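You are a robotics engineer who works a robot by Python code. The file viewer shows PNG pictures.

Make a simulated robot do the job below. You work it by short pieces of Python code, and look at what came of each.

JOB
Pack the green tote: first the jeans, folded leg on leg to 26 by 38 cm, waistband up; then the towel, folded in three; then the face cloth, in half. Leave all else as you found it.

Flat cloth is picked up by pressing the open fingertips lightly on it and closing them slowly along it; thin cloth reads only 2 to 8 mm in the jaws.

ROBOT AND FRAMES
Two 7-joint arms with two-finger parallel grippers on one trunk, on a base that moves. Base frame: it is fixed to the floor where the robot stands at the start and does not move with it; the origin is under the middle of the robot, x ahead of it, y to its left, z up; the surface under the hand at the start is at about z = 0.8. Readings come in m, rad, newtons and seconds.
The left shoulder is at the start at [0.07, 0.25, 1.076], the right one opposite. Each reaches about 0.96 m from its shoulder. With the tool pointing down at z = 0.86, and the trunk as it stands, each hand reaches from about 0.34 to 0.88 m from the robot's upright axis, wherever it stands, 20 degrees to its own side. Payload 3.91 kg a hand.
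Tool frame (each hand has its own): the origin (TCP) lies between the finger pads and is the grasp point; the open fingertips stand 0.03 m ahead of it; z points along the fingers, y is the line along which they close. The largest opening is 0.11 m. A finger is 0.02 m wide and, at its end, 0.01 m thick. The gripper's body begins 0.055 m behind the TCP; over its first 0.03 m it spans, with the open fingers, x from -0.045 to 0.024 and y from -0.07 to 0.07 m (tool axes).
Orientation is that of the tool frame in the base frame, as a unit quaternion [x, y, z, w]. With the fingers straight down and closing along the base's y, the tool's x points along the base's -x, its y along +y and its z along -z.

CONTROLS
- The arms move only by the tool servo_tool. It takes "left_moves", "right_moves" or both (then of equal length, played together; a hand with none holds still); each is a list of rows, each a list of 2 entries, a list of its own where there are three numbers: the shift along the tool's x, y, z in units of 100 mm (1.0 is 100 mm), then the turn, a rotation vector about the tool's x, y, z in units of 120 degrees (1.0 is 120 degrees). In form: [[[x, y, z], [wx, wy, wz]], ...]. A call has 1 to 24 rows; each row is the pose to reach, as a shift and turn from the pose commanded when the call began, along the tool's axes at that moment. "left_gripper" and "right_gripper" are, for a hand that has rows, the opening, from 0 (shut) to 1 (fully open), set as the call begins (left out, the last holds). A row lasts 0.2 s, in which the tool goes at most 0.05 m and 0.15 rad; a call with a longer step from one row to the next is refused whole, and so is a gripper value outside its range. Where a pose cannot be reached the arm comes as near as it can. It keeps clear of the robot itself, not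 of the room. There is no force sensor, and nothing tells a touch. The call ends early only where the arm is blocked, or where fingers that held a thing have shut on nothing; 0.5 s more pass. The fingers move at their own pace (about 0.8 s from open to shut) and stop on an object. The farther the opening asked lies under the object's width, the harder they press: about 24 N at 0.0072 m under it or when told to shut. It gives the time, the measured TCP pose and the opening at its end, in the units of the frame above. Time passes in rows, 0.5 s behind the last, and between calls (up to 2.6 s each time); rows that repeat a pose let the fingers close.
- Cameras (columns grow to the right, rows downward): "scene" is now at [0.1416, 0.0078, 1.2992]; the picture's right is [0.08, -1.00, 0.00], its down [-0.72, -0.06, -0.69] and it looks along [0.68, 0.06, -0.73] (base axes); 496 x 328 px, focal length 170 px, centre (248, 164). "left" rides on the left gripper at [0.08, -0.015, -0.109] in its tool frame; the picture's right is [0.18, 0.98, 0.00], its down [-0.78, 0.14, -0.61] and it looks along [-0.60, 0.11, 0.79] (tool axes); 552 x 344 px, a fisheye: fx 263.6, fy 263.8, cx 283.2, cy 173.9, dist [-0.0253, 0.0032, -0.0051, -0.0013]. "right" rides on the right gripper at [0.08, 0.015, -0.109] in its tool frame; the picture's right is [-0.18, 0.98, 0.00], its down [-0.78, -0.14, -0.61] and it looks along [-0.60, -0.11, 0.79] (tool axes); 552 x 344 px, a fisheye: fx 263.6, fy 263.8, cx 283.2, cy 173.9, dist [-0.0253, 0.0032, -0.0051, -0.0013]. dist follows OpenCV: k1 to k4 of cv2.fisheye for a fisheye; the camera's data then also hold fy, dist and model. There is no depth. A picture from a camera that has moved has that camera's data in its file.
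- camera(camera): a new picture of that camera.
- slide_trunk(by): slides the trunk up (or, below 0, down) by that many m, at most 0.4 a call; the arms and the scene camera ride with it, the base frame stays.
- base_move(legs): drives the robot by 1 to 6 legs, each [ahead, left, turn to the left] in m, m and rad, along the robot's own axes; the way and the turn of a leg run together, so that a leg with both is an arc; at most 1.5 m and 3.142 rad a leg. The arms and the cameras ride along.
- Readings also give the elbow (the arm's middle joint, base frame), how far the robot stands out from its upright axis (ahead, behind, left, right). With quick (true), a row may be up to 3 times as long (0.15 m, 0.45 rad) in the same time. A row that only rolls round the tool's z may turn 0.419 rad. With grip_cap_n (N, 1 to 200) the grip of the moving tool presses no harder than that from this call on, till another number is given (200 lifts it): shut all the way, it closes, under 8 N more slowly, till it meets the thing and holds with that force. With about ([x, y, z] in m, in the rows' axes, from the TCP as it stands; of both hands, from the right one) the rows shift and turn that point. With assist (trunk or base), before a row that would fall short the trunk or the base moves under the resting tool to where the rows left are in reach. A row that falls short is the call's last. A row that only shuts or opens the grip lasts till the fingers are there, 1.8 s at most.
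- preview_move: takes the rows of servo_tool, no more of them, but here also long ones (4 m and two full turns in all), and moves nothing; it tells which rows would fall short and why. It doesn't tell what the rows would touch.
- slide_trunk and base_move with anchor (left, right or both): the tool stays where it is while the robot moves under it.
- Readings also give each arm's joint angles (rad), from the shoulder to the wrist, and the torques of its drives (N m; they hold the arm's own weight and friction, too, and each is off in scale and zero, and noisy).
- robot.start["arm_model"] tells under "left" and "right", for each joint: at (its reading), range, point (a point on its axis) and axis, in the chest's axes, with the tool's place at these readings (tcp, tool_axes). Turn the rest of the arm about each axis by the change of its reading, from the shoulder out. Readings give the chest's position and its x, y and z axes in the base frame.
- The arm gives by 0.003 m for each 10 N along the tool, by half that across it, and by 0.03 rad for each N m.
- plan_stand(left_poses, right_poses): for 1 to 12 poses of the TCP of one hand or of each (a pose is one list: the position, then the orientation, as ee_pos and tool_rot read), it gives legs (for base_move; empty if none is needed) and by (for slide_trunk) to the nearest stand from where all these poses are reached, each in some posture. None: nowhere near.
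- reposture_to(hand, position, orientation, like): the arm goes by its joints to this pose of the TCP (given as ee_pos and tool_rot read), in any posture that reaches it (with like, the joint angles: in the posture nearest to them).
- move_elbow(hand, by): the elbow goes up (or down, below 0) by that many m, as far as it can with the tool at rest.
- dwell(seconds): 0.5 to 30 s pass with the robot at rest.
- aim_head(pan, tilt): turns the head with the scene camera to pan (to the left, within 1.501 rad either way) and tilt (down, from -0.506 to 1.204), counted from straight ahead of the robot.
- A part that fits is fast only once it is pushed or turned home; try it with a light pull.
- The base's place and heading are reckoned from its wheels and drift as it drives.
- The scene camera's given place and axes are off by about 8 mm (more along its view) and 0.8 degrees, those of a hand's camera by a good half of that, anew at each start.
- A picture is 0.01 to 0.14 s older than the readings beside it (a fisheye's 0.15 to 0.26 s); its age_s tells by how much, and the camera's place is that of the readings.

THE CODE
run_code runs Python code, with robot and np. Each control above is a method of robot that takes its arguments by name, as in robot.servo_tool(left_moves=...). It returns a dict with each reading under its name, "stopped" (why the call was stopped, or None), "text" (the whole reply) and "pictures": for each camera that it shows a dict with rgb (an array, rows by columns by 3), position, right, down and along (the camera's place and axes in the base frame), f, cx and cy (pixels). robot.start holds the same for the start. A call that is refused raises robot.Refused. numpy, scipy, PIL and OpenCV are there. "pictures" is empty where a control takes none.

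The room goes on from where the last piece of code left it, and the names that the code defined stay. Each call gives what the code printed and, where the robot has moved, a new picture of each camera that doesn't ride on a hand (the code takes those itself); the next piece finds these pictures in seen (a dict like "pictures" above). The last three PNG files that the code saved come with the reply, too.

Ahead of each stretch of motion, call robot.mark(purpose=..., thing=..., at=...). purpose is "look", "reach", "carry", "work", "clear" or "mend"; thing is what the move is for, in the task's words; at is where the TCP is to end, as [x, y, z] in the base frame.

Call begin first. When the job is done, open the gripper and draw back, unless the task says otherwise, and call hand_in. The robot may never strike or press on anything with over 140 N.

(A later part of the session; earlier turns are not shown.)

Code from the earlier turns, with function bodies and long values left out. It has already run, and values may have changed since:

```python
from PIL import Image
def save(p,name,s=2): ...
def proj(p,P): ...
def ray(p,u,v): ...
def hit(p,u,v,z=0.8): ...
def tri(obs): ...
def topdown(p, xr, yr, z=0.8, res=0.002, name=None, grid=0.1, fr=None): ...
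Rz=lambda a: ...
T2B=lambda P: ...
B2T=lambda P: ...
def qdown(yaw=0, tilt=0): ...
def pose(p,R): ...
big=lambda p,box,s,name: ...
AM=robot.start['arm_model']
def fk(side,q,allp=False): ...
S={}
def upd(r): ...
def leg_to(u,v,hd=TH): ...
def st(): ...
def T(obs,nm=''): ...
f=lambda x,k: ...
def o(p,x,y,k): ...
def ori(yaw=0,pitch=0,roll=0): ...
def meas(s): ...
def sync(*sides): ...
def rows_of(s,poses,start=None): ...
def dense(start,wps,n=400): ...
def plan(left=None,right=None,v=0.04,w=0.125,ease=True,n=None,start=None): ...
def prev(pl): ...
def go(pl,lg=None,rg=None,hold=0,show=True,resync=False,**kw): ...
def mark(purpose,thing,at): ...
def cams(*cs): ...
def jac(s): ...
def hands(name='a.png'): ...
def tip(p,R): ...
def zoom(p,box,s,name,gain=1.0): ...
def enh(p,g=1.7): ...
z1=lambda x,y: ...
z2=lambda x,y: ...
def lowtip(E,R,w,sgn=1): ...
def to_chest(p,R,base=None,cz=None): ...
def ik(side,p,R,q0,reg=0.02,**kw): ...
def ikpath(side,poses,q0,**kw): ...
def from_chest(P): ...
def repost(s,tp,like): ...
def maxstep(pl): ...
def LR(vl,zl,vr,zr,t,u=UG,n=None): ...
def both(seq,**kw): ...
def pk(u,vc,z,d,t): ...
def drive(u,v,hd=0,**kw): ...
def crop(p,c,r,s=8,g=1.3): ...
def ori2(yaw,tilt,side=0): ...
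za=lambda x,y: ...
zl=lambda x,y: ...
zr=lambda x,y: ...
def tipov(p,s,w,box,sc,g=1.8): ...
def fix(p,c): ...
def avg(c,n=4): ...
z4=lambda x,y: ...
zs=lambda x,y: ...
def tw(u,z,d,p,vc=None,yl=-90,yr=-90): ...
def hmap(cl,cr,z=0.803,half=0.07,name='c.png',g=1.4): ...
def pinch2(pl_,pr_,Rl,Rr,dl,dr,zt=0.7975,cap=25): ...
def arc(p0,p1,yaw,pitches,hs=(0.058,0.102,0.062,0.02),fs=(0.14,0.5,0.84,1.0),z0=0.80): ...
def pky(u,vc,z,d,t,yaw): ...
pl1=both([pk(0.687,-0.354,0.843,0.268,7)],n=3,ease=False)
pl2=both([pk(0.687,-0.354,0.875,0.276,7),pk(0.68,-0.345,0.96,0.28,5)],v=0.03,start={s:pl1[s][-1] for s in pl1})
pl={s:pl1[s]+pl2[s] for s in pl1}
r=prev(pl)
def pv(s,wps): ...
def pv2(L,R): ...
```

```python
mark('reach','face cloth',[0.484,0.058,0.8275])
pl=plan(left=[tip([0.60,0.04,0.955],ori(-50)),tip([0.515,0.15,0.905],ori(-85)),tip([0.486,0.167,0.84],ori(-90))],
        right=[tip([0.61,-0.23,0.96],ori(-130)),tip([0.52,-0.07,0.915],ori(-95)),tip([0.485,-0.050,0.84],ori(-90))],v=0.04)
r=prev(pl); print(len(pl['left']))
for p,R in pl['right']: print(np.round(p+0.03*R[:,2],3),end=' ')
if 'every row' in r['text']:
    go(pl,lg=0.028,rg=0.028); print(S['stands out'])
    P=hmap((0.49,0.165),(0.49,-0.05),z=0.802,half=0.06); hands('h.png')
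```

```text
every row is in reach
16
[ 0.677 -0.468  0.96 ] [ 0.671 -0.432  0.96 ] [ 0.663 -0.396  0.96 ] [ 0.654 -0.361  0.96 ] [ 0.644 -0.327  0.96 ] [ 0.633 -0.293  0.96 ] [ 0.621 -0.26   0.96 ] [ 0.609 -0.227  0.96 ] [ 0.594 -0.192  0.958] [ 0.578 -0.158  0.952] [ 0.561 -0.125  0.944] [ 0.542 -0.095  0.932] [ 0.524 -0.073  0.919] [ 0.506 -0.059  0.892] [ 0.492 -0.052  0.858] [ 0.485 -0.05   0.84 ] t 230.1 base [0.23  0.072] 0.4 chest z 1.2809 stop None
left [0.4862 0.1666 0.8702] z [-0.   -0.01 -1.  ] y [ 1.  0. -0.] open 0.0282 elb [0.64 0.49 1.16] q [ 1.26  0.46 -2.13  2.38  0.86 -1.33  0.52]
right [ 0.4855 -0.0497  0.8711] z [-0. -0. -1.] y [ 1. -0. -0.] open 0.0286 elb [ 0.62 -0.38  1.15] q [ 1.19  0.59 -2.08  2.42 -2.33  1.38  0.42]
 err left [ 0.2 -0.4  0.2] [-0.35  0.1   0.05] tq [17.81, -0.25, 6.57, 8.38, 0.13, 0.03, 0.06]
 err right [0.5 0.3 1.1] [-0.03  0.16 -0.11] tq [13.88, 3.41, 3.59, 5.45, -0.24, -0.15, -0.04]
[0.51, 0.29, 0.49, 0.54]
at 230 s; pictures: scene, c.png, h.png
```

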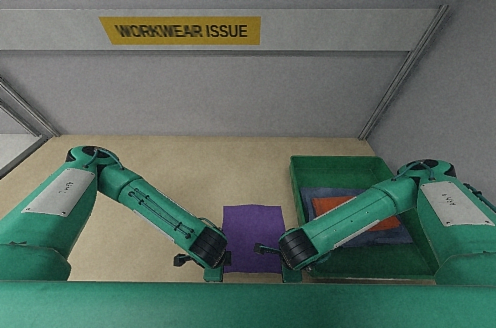

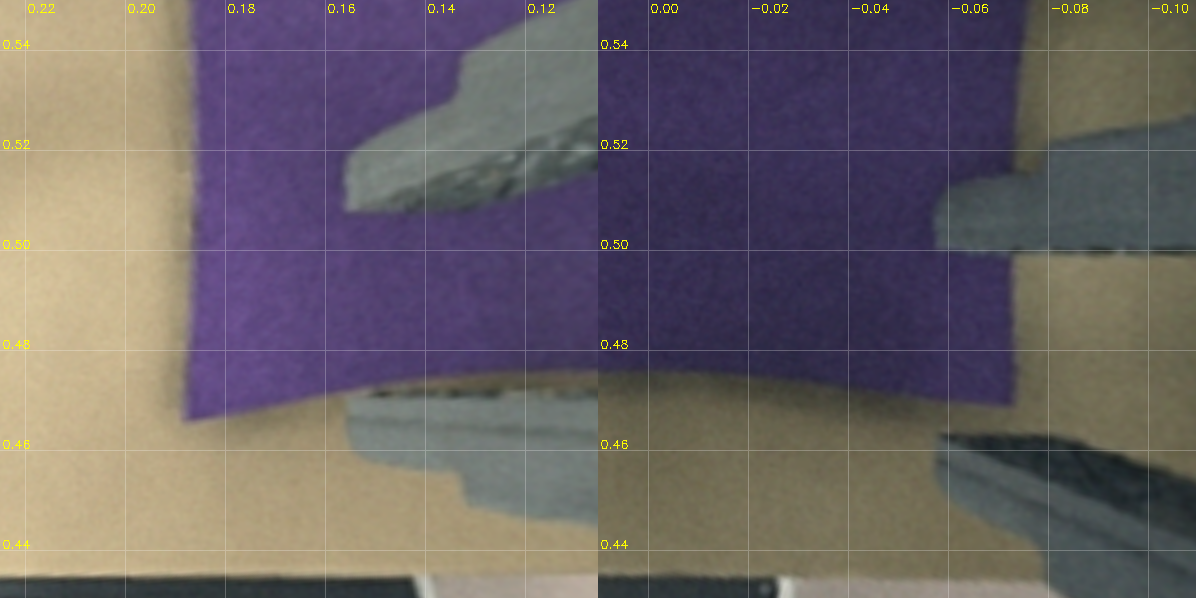

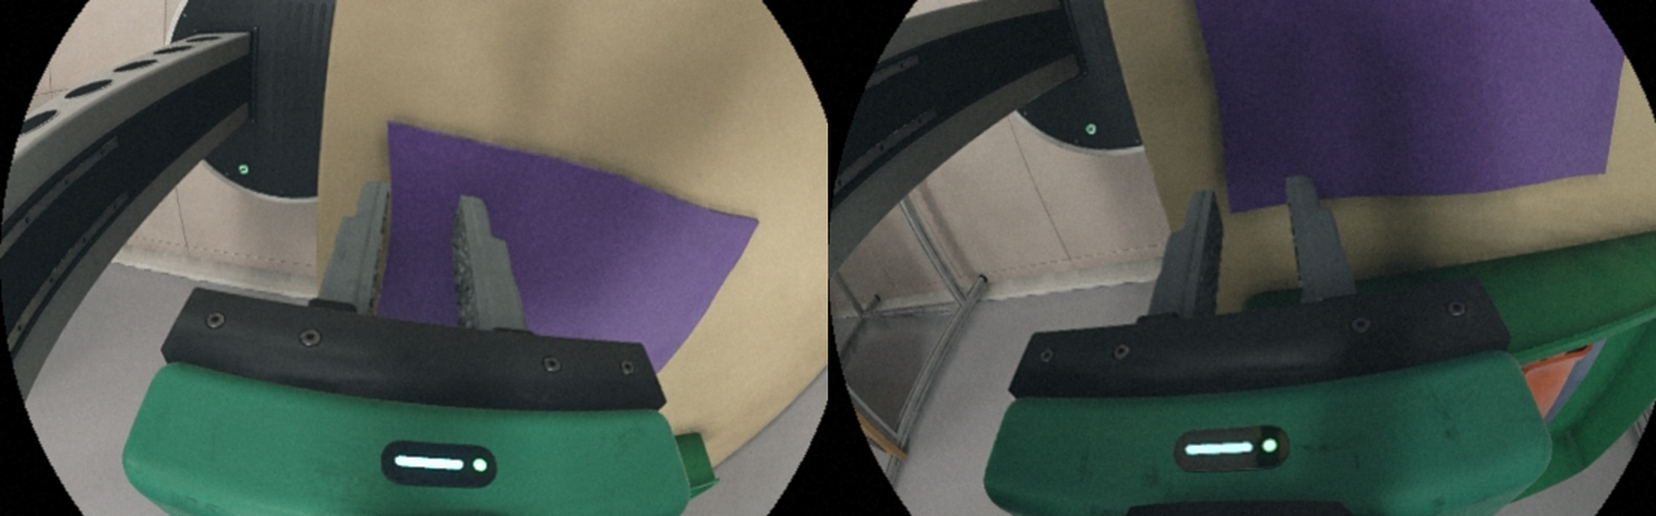

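```python
pinch2((0.4795,0.167),(0.480,-0.052),ori(-90),ori(-90),(0.012,0),(0.012,0))
P=hands('h.png')
a=P['left']['rgb'][60:230,210:380]; b=P['right']['rgb'][60:230,190:360]
Image.fromarray(np.clip(np.hstack([a,b])*1.6,0,255).astype(np.uint8)).resize((1360,680),Image.LANCZOS).save('a.png')
```

```text
t 231.8 base [0.23  0.072] 0.4 chest z 1.2803 stop None
left [0.4791 0.1661 0.8312] z [ 0.01 -0.01 -1.  ] y [1.   0.   0.01] open 0.0282 elb [0.64 0.48 1.13] q [ 1.19  0.45 -2.18  2.31  0.76 -1.3   0.51]
right [ 0.4803 -0.0515  0.8314] z [ 0.01 -0.   -1.  ] y [1.   0.   0.01] open 0.0286 elb [ 0.61 -0.38  1.12] q [ 1.13  0.58 -2.13  2.34 -2.43  1.33  0.42]
 err left [-0.4 -0.9  3.7] [-0.36 -0.31  0.05] tq [15.47, 0.09, 3.63, 5.02, 0.02, 0.22, -0.09]
 err right [0.3 0.5 3.9] [-0.1  -0.35  0.05] tq [12.38, 3.8, 1.9, 3.08, 0.03, -0.71, -0.05]
t 233.2 base [0.23  0.072] 0.4 chest z 1.2803 stop None
left [0.4904 0.1661 0.8313] z [-0.   -0.01 -1.  ] y [ 1. -0. -0.] open 0.0048 elb [0.64 0.49 1.14] q [ 1.21  0.46 -2.17  2.29  0.79 -1.27  0.47]
right [ 0.4906 -0.0507  0.8314] z [-0.  0. -1.] y [ 1.  0. -0.] open 0.0041 elb [ 0.61 -0.38  1.13] q [ 1.15  0.58 -2.12  2.32 -2.39  1.31  0.39]
 err left [-1.1 -0.9  3.8] [-0.6   0.14 -0.2 ] tq [16.81, 0.73, 3.79, 3.95, -0.28, -0.38, 0.1]
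 err right [-1.4  1.3  3.9] [0.23 0.12 0.05] tq [13.07, 5.0, 1.67, 0.9, -0.63, 0.32, -0.08]
at 233 s; pictures: scene, h.png, a.png
```

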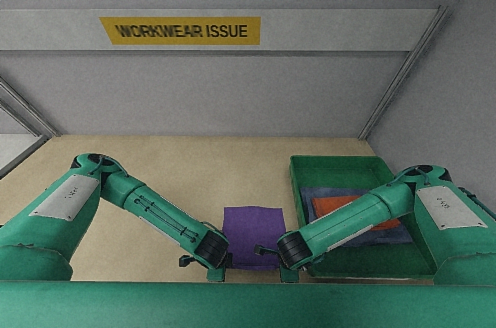

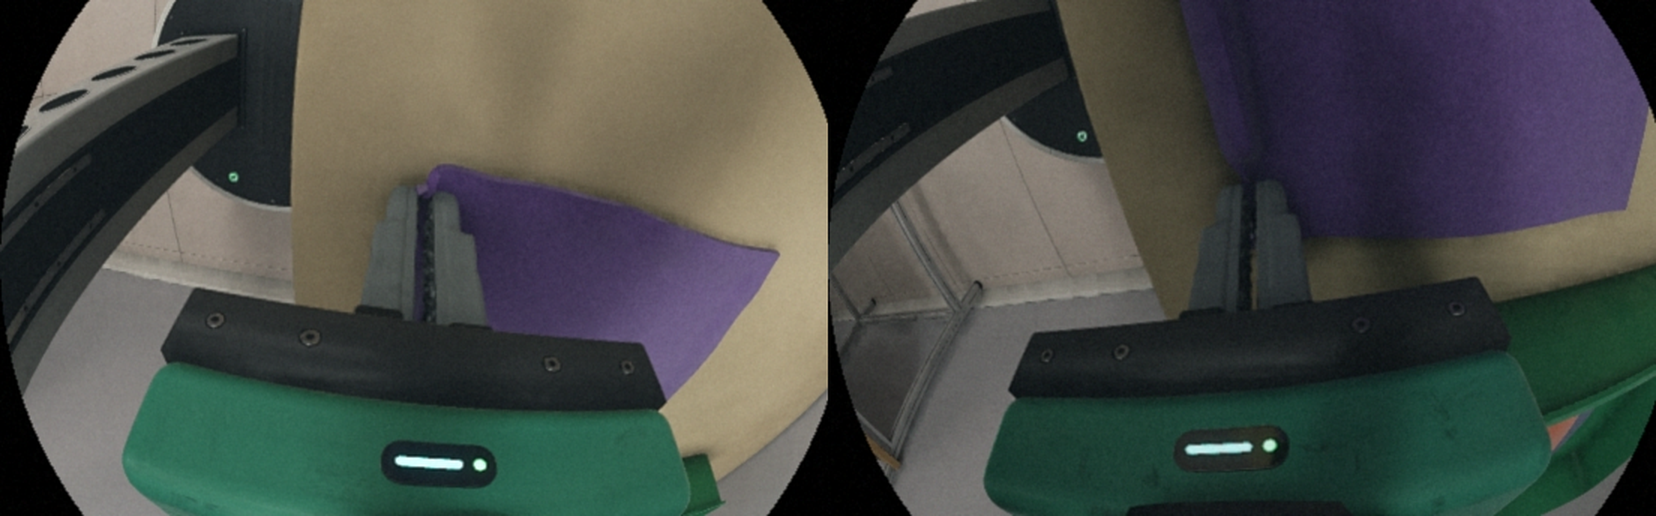

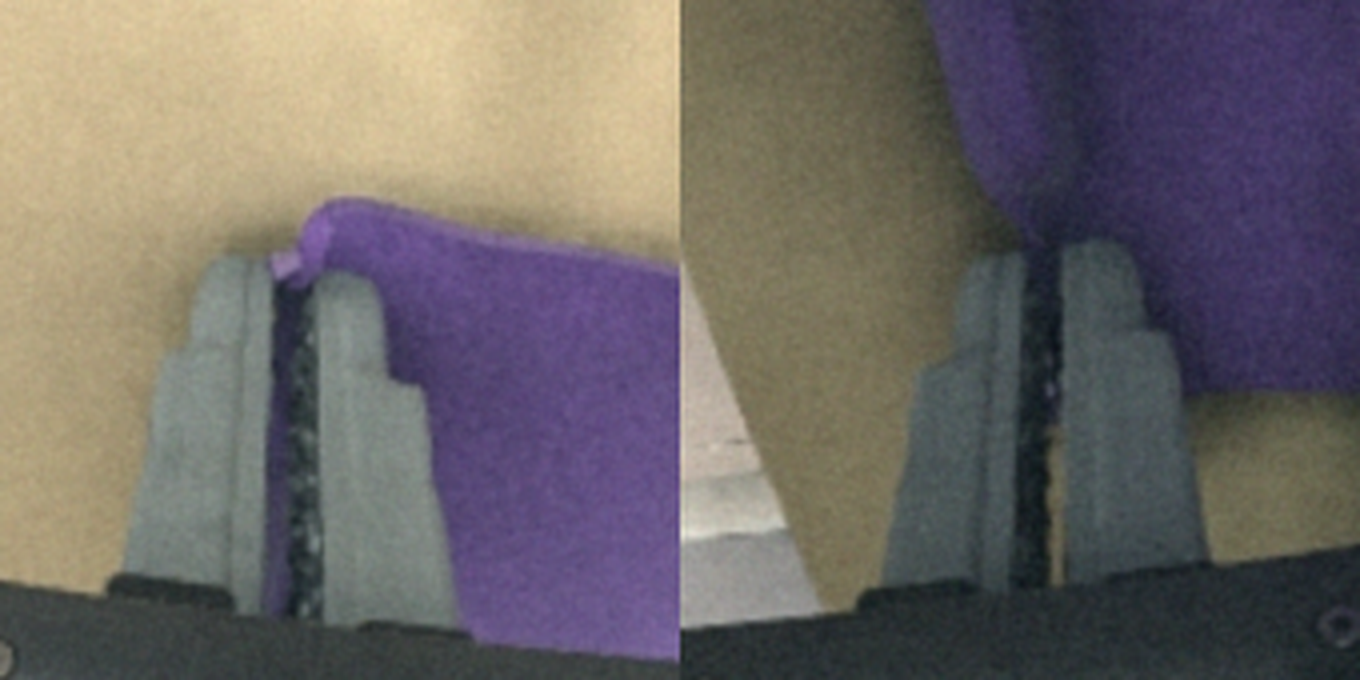

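```python
P={'left':avg('left',3),'right':avg('right',3)}
ims=[topdown(enh(P[s],1.4),(0.62,0.78),(c-0.08,c+0.08),fr=T2B,res=0.16/500,grid=0.02,z=0.802)[:498,:498] for s,c in(('left',0.16),('right',-0.04))]
Image.fromarray(np.hstack(ims)).save('c.png')
pS=avg('scene',6); topdown(pS,(0.42,0.82),(-0.14,0.26),fr=T2B,z=0.802,res=0.0005,grid=0.05,name='b.png')
```

```text
at 233 s; pictures: c.png, b.png
```

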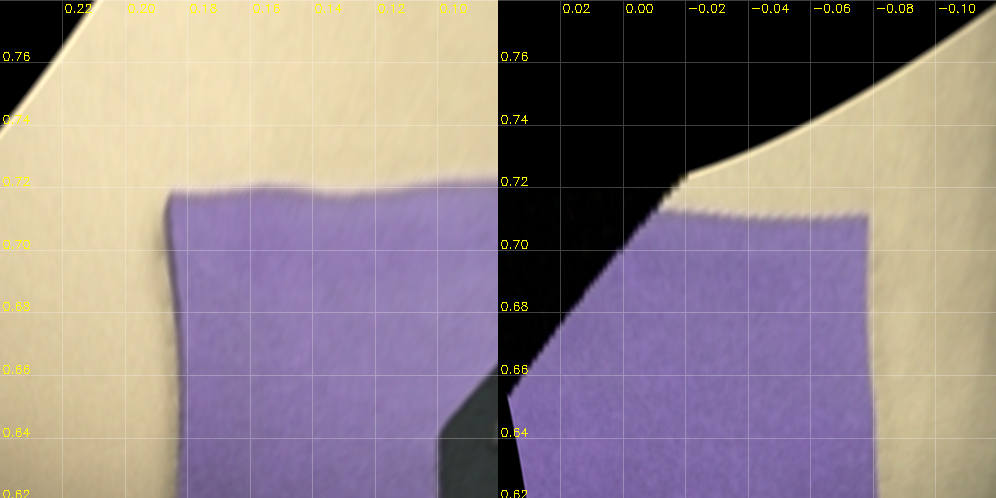

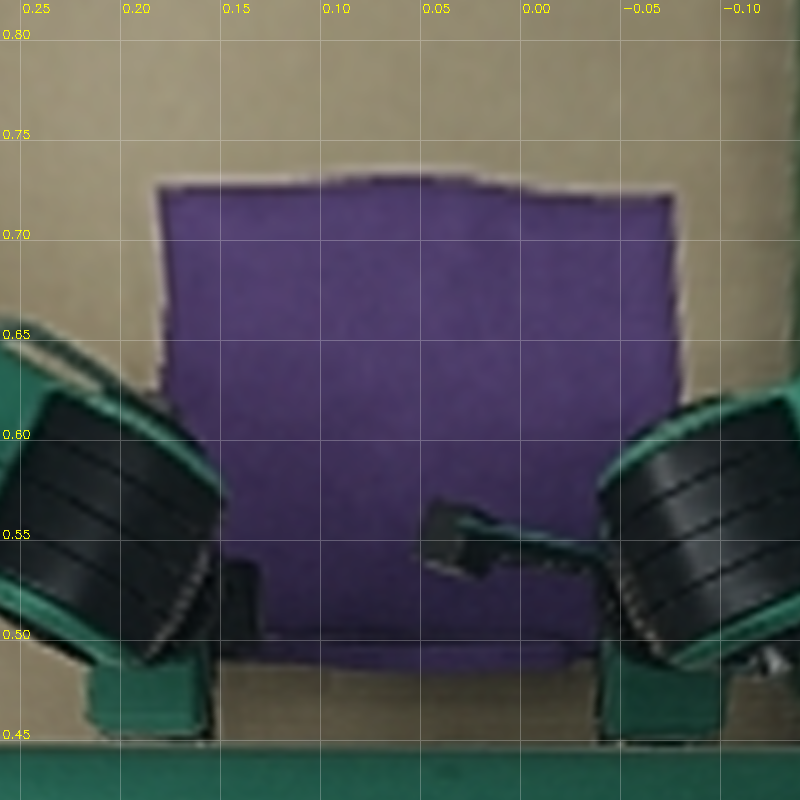

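```python
mark('work','face cloth',[0.713,0.054,0.84])
hs=(0.047,0.082,0.053,0.018)
pl=plan(left=arc([0.4915,0.167],[0.697,0.1635],-90,(-8,-22,-36,-44),hs=hs),right=arc([0.492,-0.052],[0.689,-0.0555],-90,(-8,-22,-36,-44),hs=hs),v=0.025)
r=prev(pl); print(len(pl['left']))
if 'every row' in r['text']:
    go(pl); print(S['stands out'])
    P=hmap((0.69,0.16),(0.69,-0.05),z=0.802,half=0.07); hands('h.png')
    pS=avg('scene',6); topdown(pS,(0.42,0.82),(-0.14,0.26),fr=T2B,z=0.804,res=0.0005,grid=0.05,name='b.png')
```

```text
every row is in reach
13
t 236.2 base [0.23  0.072] 0.4 chest z 1.2811 stop None
left [0.7179 0.1633 0.84  ] z [-0.69 -0.01 -0.72] y [ 0.72 -0.   -0.69] open 0.0037 elb [0.66 0.44 1.15] q [ 1.25  0.33 -1.88  1.27  2.02 -1.54 -0.71]
right [ 0.7097 -0.0544  0.8404] z [-0.69  0.   -0.72] y [ 0.72 -0.   -0.69] open 0.0037 elb [ 0.65 -0.33  1.15] q [ 1.23  0.42 -1.85  1.35 -1.17  1.56 -0.7 ]
 err left [ 0.1 -0.2  0.4] [-0.49 -0.06  0.08] tq [26.46, -0.3, 7.89, 2.85, 0.38, -0.33, -0.03]
 err right [-0.1  1.1  0.8] [ 0.01 -0.01 -0.22] tq [23.05, 2.84, 5.81, 1.27, 0.18, 0.41, -0.03]
[0.69, 0.29, 0.44, 0.48]
at 236 s; pictures: scene, c.png, h.png, b.png
```

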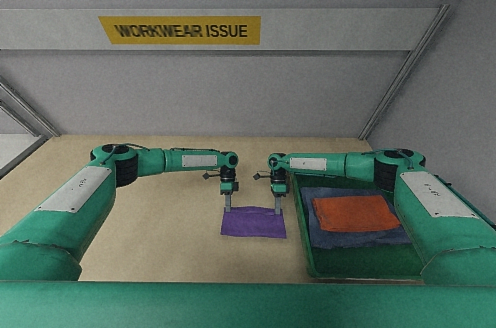

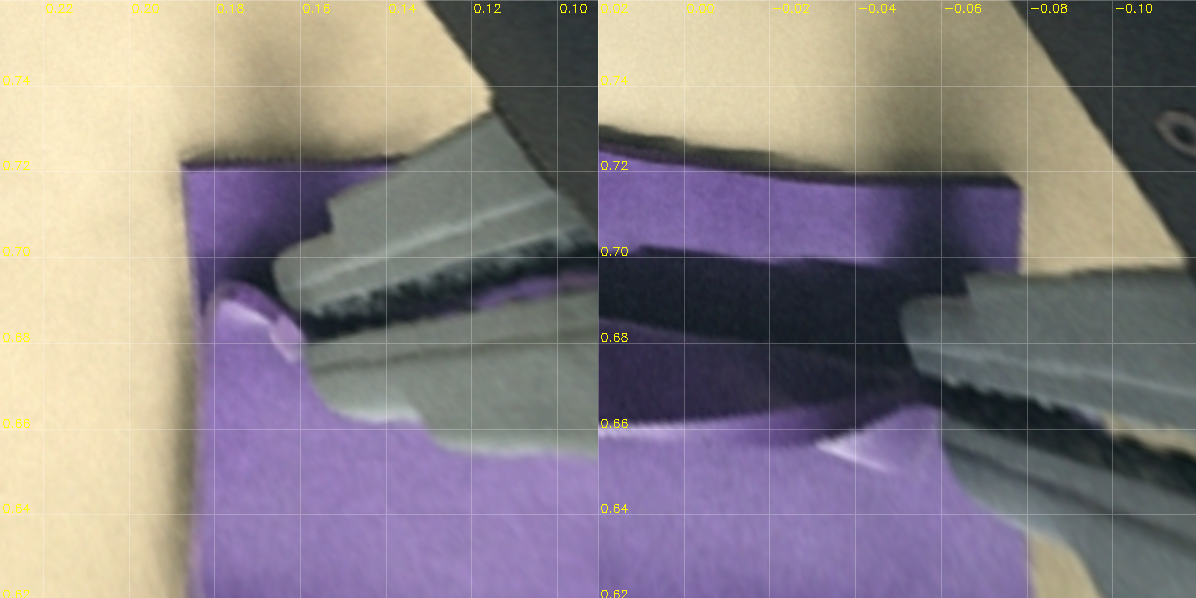

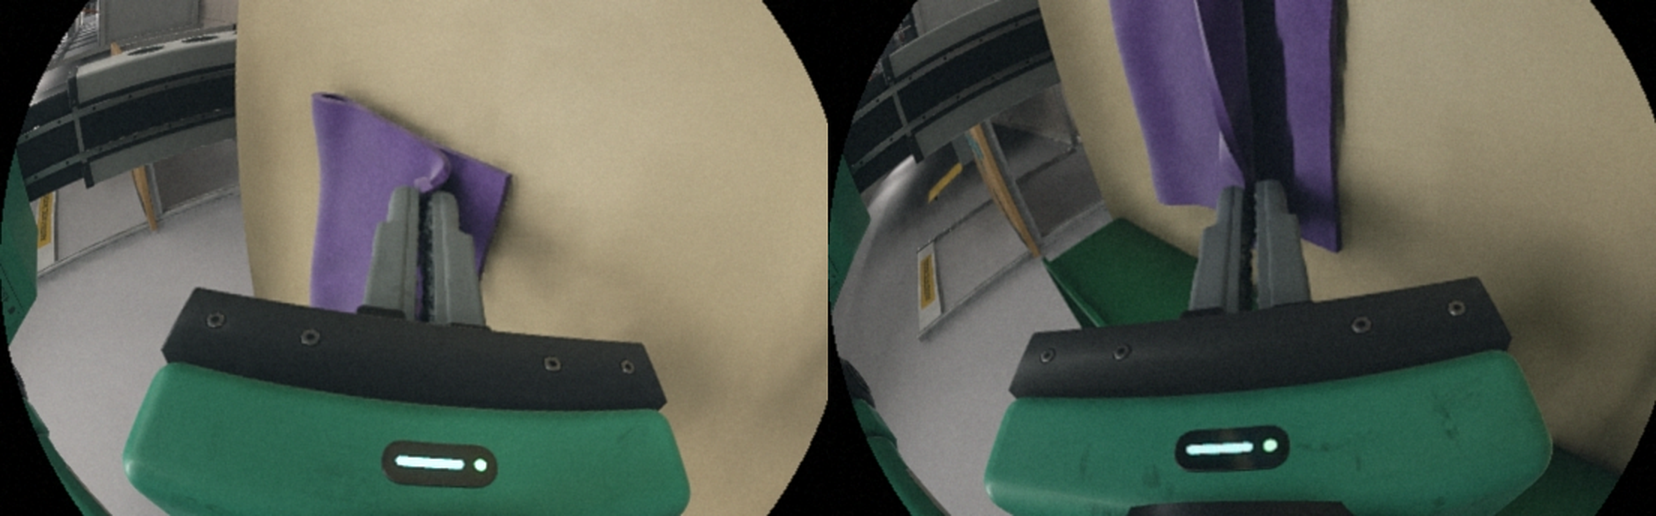

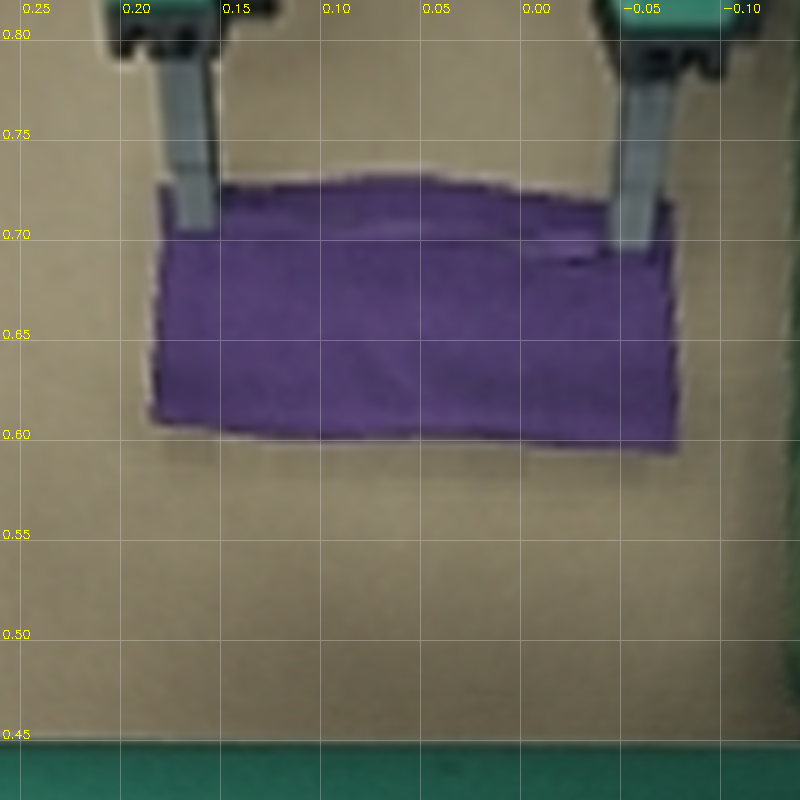

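```python
mark('clear','face cloth',[0.68,0.054,0.89])
p0=plan(left=[tip([0.698,0.1635,0.8205],ori(-90,-44))],right=[tip([0.690,-0.0555,0.8205],ori(-90,-44))],n=1,ease=False)
p0={s:p0[s]*2 for s in p0}
pl2=plan(left=[tip([0.722,0.1635,0.827],ori(-90,-44)),tip([0.745,0.1635,0.86],ori(-88,-38)),tip([0.71,0.166,0.885],ori(-45,-16)),tip([0.662,0.168,0.86],ori(0,0))],
         right=[tip([0.714,-0.0555,0.827],ori(-90,-44)),tip([0.737,-0.054,0.86],ori(-92,-38)),tip([0.705,-0.048,0.885],ori(-135,-16)),tip([0.657,-0.045,0.86],ori(-180,0))],v=0.025,start={s:p0[s][-1] for s in p0})
pl={s:p0[s]+pl2[s] for s in p0}
print(len(pl['left'])); r=prev(pl)
# lowest gripper-body corner near the tote along the way
for p,R in pl['right']:
    c=np.array([p+R@np.array([x,y,z]) for x in(-0.045,0.024) for y in(-0.07,0.07) for z in(-0.055,-0.085)])
    i=c[:,1].argmin(); print(np.round(c[i],3),end=' ')
```

```text
20
every row is in reach
[ 0.699 -0.1    0.93 ] [ 0.699 -0.1    0.93 ] [ 0.71  -0.1    0.932] [ 0.851 -0.101  0.871] [ 0.861 -0.101  0.898] [ 0.857 -0.107  0.919] [ 0.847 -0.113  0.934] [ 0.833 -0.119  0.947] [ 0.817 -0.123  0.96 ] [ 0.8   -0.127  0.971] [ 0.781 -0.129  0.98 ] [ 0.762 -0.129  0.988] [ 0.743 -0.131  0.992] [ 0.724 -0.132  0.993] [ 0.704 -0.132  0.994] [ 0.683 -0.13   0.992] [ 0.663 -0.128  0.989] [ 0.642 -0.123  0.985] [ 0.622 -0.118  0.979] [ 0.612 -0.115  0.945]
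at 236 s; pictures: scene
```

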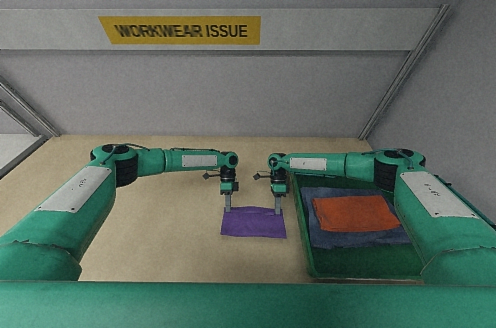

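```python
go(pl,lg=0.027,rg=0.027); print(S['stands out'])
P=hmap((0.66,0.16),(0.66,-0.07),z=0.804,half=0.085); hands('h.png')
pS=avg('scene',6); topdown(pS,(0.42,0.82),(-0.18,0.22),fr=T2B,z=0.804,res=0.0005,grid=0.05,name='b.png')
```

```text
t 240.6 base [0.23  0.072] 0.4 chest z 1.2803 stop None
left [0.6618 0.1678 0.89  ] z [ 0.   -0.01 -1.  ] y [ 0.    1.   -0.01] open 0.0269 elb [0.66 0.5  1.26] q [ 1.54  0.49 -2.12  2.04  1.26 -1.08  1.64]
right [ 0.6575 -0.0439  0.891 ] z [ 0.  0. -1.] y [-0. -1. -0.] open 0.0269 elb [ 0.64 -0.38  1.23] q [ 1.46  0.58 -2.03  2.08 -1.94  1.18  1.6 ]
 err left [-0.2 -0.2  0. ] [-0.56 -0.1  -0.15] tq [23.26, -0.55, 8.79, 3.14, 0.09, -0.06, 0.07]
 err right [0.5 1.1 1. ] [ 0.02 -0.11 -0.17] tq [18.53, 1.81, 6.33, 2.02, -0.22, -0.26, -0.01]
[0.53, 0.29, 0.5, 0.53]
at 241 s; pictures: scene, c.png, h.png, b.png
```

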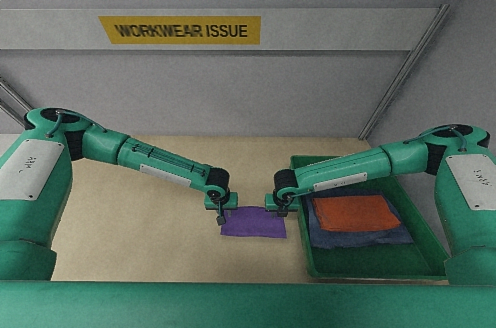

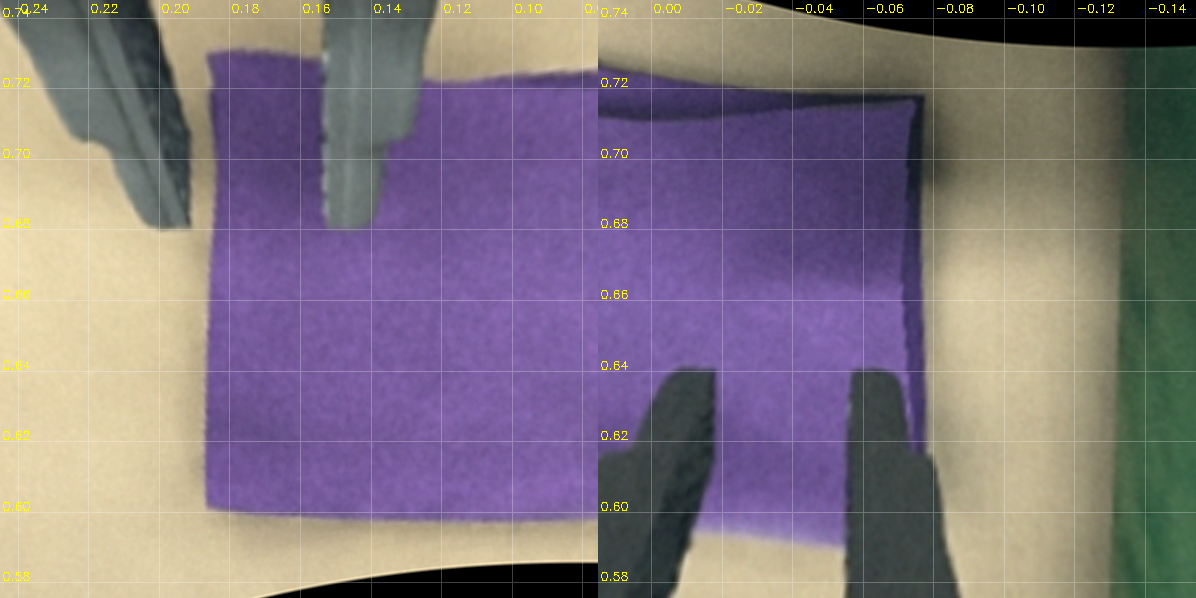

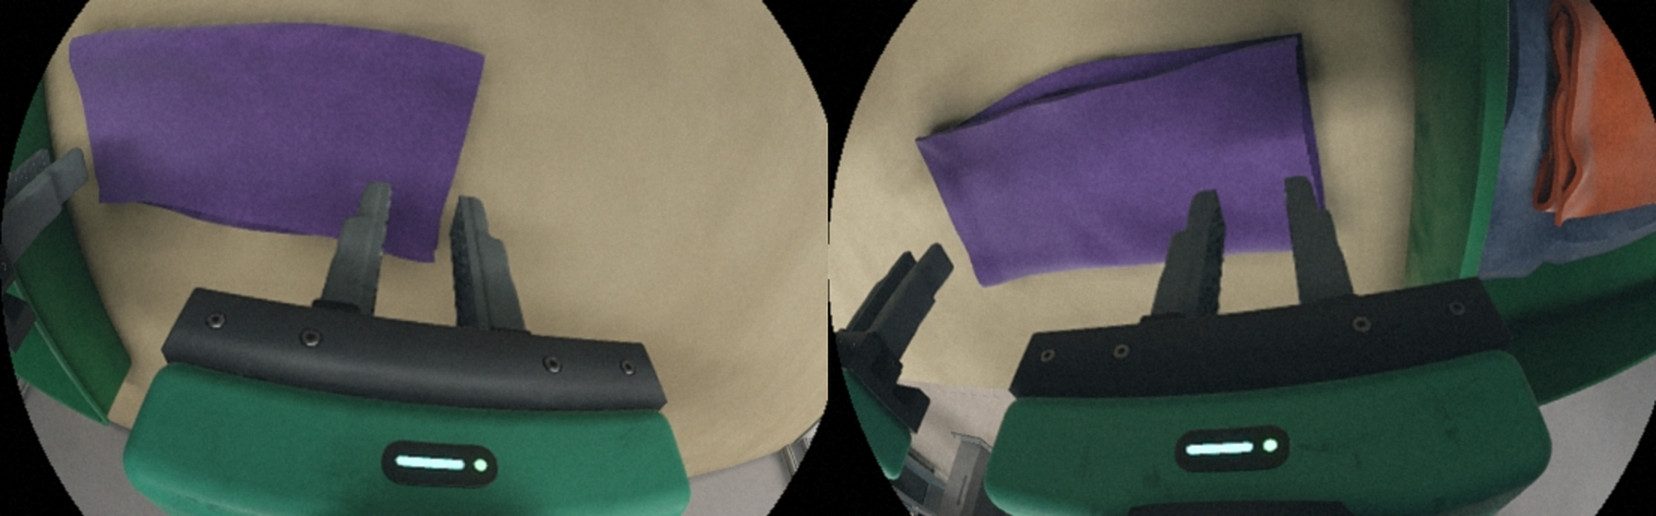

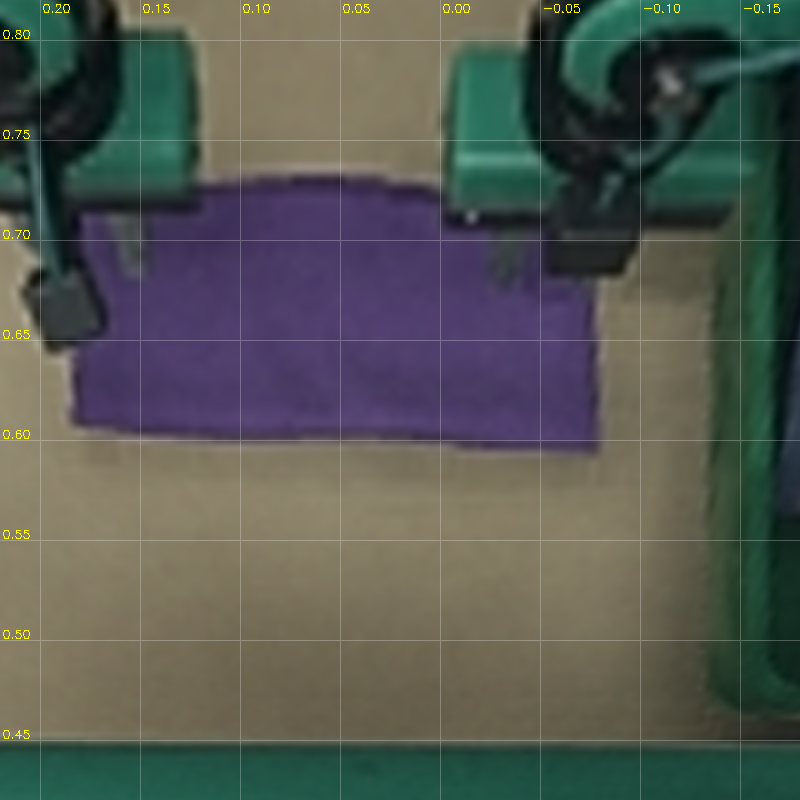

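```python
mark('reach','face cloth',[0.66,0.056,0.828])
zt=0.798
Rl,Rr=ori(2),ori(-178)
pl=plan(left=[tip([0.664,0.1615,0.825],Rl),tip([0.664,0.1615,zt],Rl)],right=[tip([0.657,-0.049,0.825],Rr),tip([0.657,-0.049,zt],Rr)],v=0.02)
go(pl,lg=0.033,rg=0.033)
P=hands('h.png')
```

```text
t 242.0 base [0.23  0.072] 0.4 chest z 1.2814 stop None
left [0.6639 0.1611 0.8332] z [ 0.   -0.01 -1.  ] y [-0.03  1.   -0.01] open 0.0326 elb [0.66 0.48 1.22] q [ 1.44  0.44 -2.16  1.93  1.18 -1.02  1.67]
right [ 0.6576 -0.0483  0.8338] z [ 0. -0. -1.] y [ 0.04 -1.    0.  ] open 0.0326 elb [ 0.64 -0.37  1.2 ] q [ 1.37  0.55 -2.09  1.98 -2.02  1.09  1.55]
 err left [-0.1 -0.4  5.2] [-0.34 -0.07 -0.19] tq [17.69, -1.97, 4.87, 3.67, 0.21, 0.44, -0.07]
 err right [0.6 0.7 5.8] [-0.09 -0.13  0.05] tq [14.69, 1.57, 2.79, 1.19, -0.09, -0.76, -0.08]
at 242 s; pictures: scene, h.png
```

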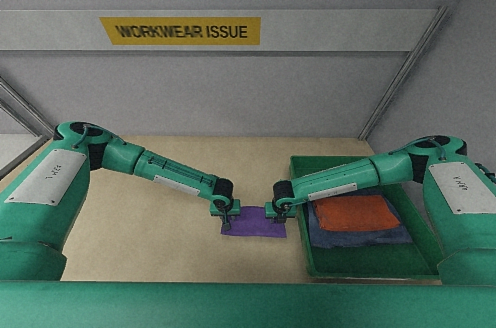

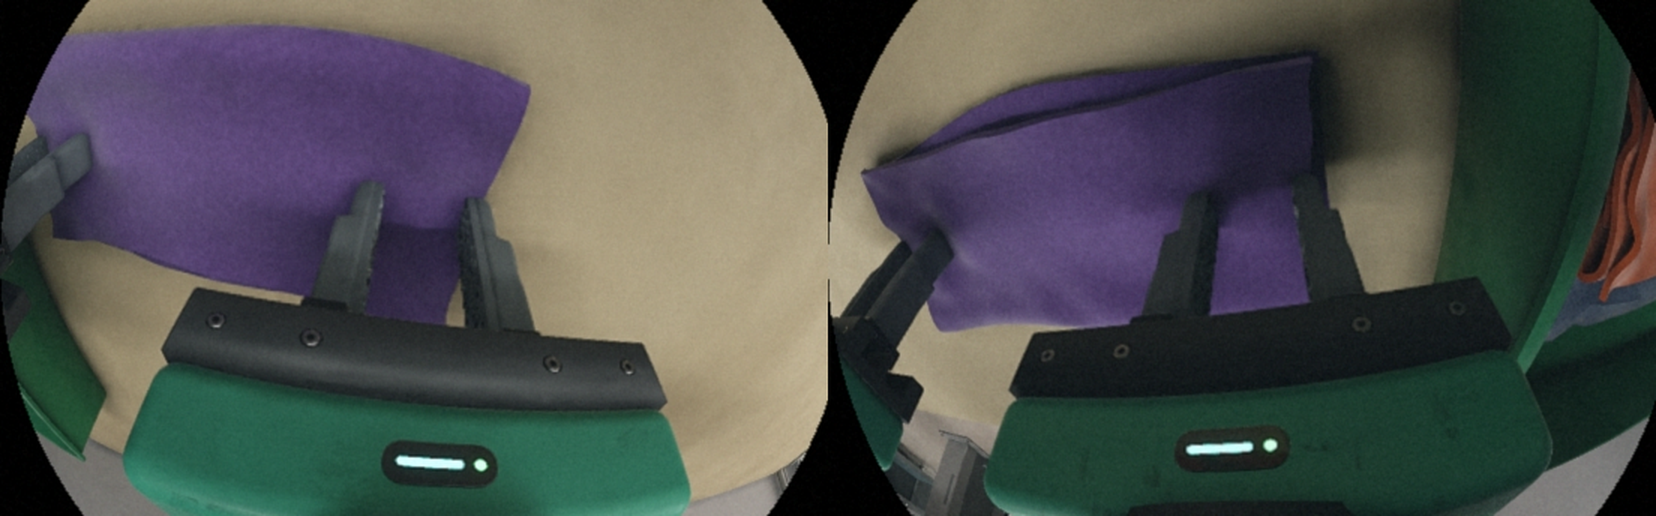

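```python
pl=plan(left=[tip([0.6644,0.1495,zt+0.0005],Rl)],right=[tip([0.6566,-0.037,zt+0.0005],Rr)],n=3,ease=False)
go(pl,lg=0,rg=0,hold=1,grip_cap_n=25)
P=hands('h.png')
a=P['left']['rgb'][20:230,200:410]; b=P['right']['rgb'][20:230,170:380]
Image.fromarray(np.clip(np.hstack([a,b])*1.7,0,255).astype(np.uint8)).resize((1470,735),Image.LANCZOS).save('a.png')
```

```text
t 243.0 base [0.23  0.072] 0.4 chest z 1.2807 stop None
left [0.6642 0.1491 0.8339] z [ 0.01 -0.01 -1.  ] y [-0.04  1.   -0.01] open 0.0061 elb [0.67 0.47 1.22] q [ 1.43  0.41 -2.14  1.92  1.18 -1.04  1.69]
right [ 0.6573 -0.0364  0.8336] z [ 0.01 -0.   -1.  ] y [ 0.04 -1.    0.  ] open 0.0058 elb [ 0.65 -0.36  1.2 ] q [ 1.36  0.53 -2.08  1.97 -2.02  1.11  1.57]
 err left [-0.2 -0.4  5.4] [-0.29 -0.29  0.17] tq [17.63, -2.82, 5.24, 2.55, -0.08, 0.41, 0.03]
 err right [0.7 0.6 5.1] [-0.16 -0.38  0.05] tq [14.71, 1.29, 3.28, 0.6, -0.2, -0.85, 0.04]
at 243 s; pictures: scene, h.png, a.png
```

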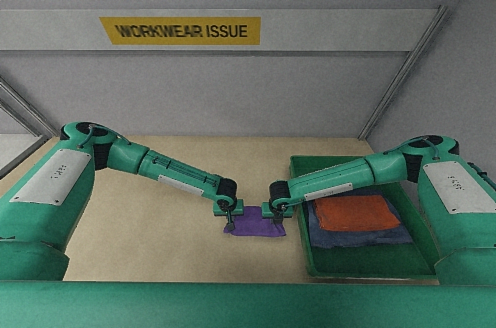

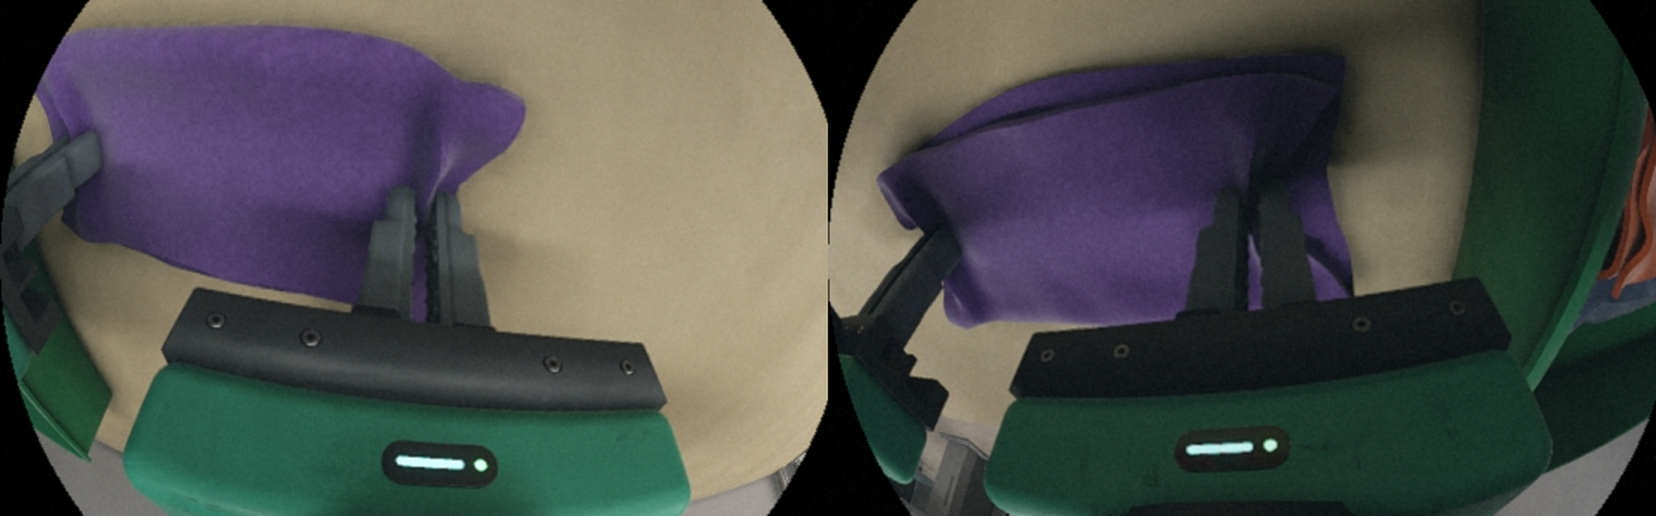

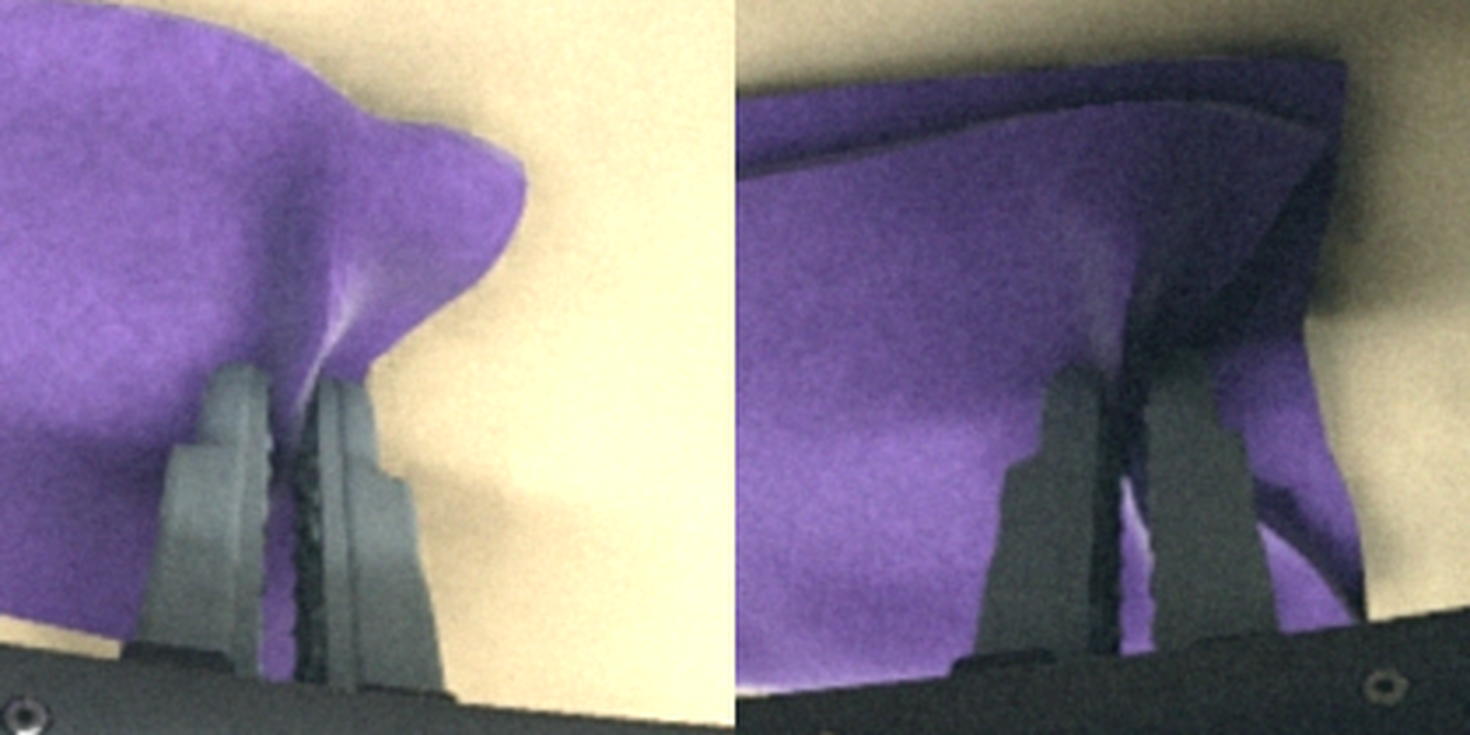

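```python
pL=avg('left',10); pR=avg('right',10)
zoom(pR,(10,70,170,240),6,'a.png',2.0)
zoom(pR,(240,20,380,220),5,'b.png',3.0)
zoom(pL,(240,20,380,220),5,'c.png',1.6)
print(S['left_opening'] if 'left_opening' in S else [k for k in S])
```

```text
0.0061
at 243 s; pictures: a.png, b.png, c.png
```

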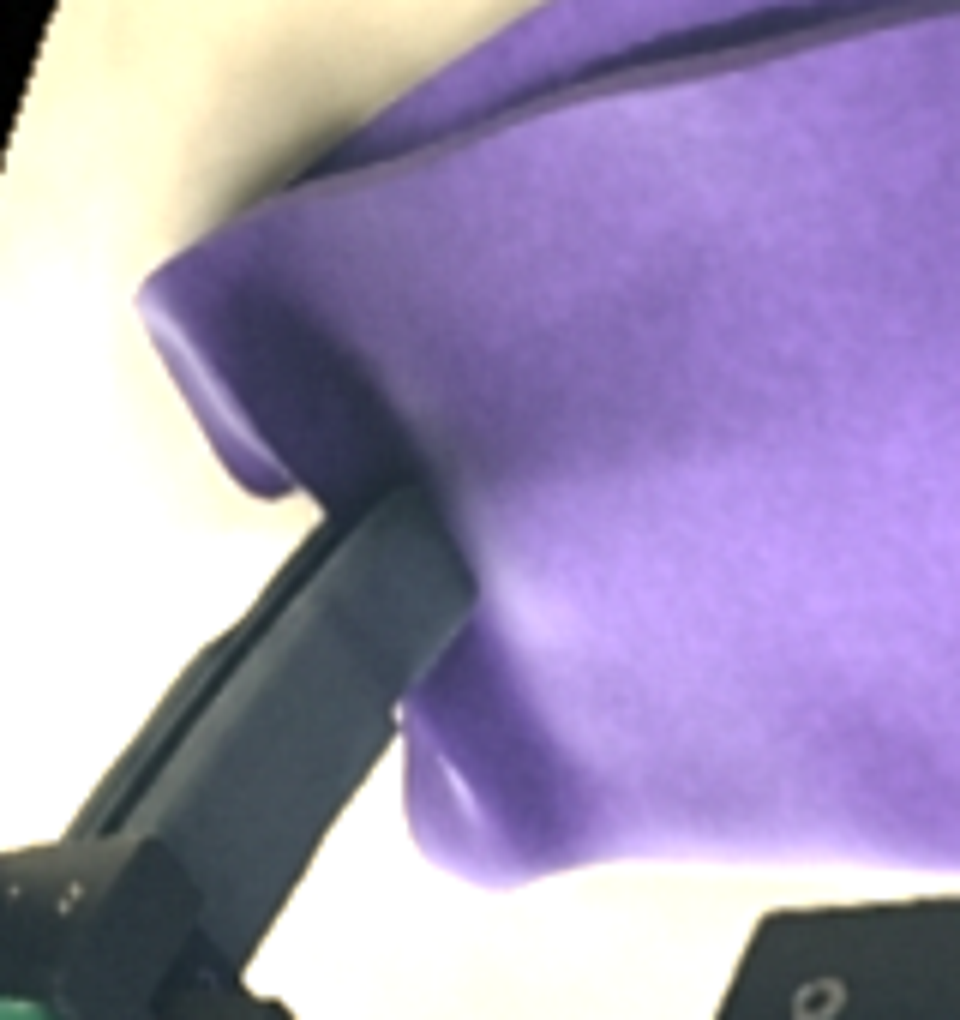

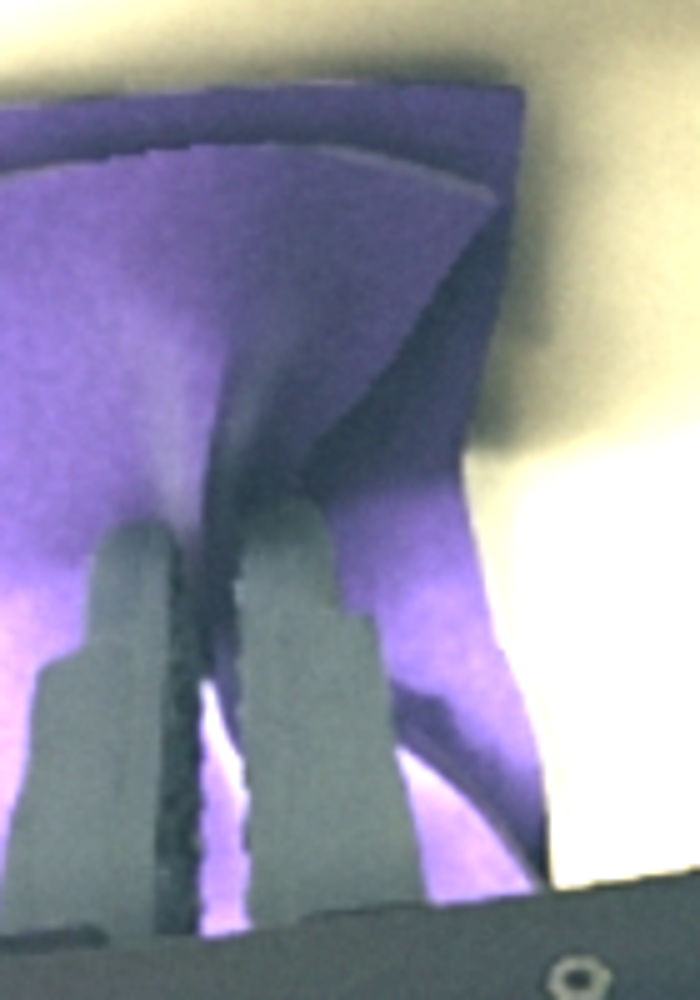

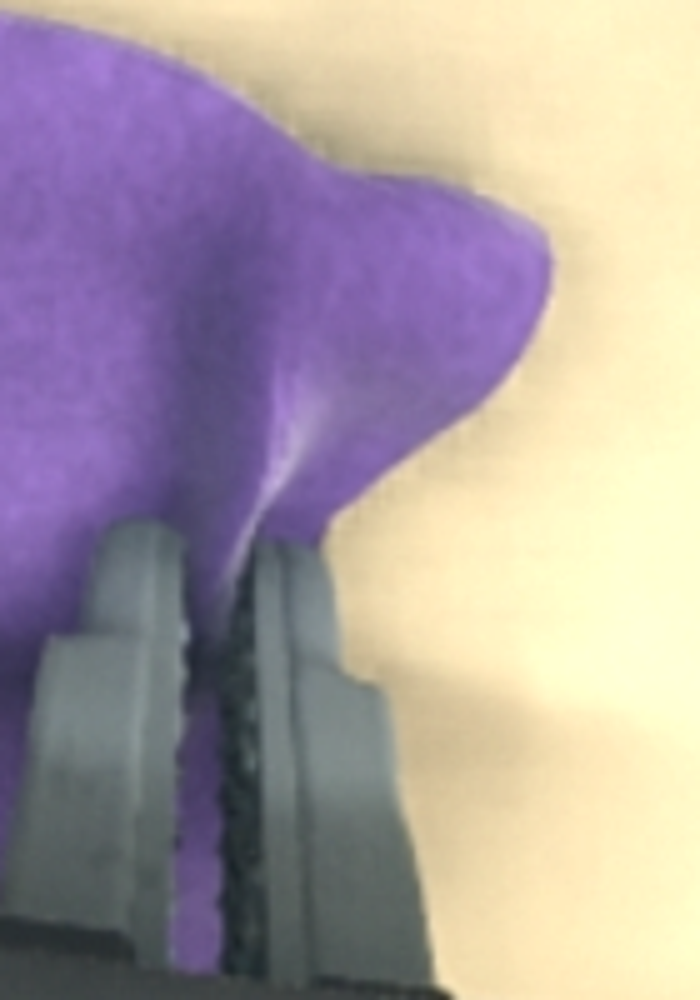

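```python
mark('mend','face cloth',[0.657,-0.04,0.85])
pa=plan(left=[tip([0.6644,0.1495,0.802],Rl)],right=[tip([0.657,-0.048,0.801],Rr)],n=2,ease=False)
pb=plan(left=[tip([0.6644,0.152,0.804],Rl),tip([0.6644,0.175,0.804],Rl)],right=[tip([0.657,-0.049,0.818],Rr),tip([0.657,-0.042,0.825],Rr)],v=0.012,start={s:pa[s][-1] for s in pa})
pl={s:pa[s]+pb[s] for s in pa}; print(len(pl['left']))
go(pl,rg=0.033)
P=hmap((0.66,0.17),(0.66,-0.05),z=0.803,half=0.085); hands('h.png')
```

```text
7
t 244.9 base [0.23  0.072] 0.4 chest z 1.282 stop None
left [0.6644 0.1734 0.835 ] z [ 0.   -0.01 -1.  ] y [-0.04  1.   -0.01] open 0.0048 elb [0.66 0.49 1.23] q [ 1.45  0.47 -2.17  1.95  1.17 -1.01  1.67]
right [ 0.6573 -0.0416  0.8555] z [-0. -0. -1.] y [ 0.04 -1.    0.  ] open 0.033 elb [ 0.64 -0.37  1.21] q [ 1.4   0.55 -2.06  2.01 -1.99  1.14  1.56]
 err left [-0.  -1.6  1. ] [-0.56 -0.11  0.17] tq [21.13, -0.06, 6.07, 3.98, 0.03, -0.32, -0.02]
 err right [0.3 0.4 0.5] [-0.16  0.2   0.05] tq [19.35, 2.68, 6.07, 2.55, -0.11, -0.11, -0.05]
at 245 s; pictures: scene, c.png, h.png
```

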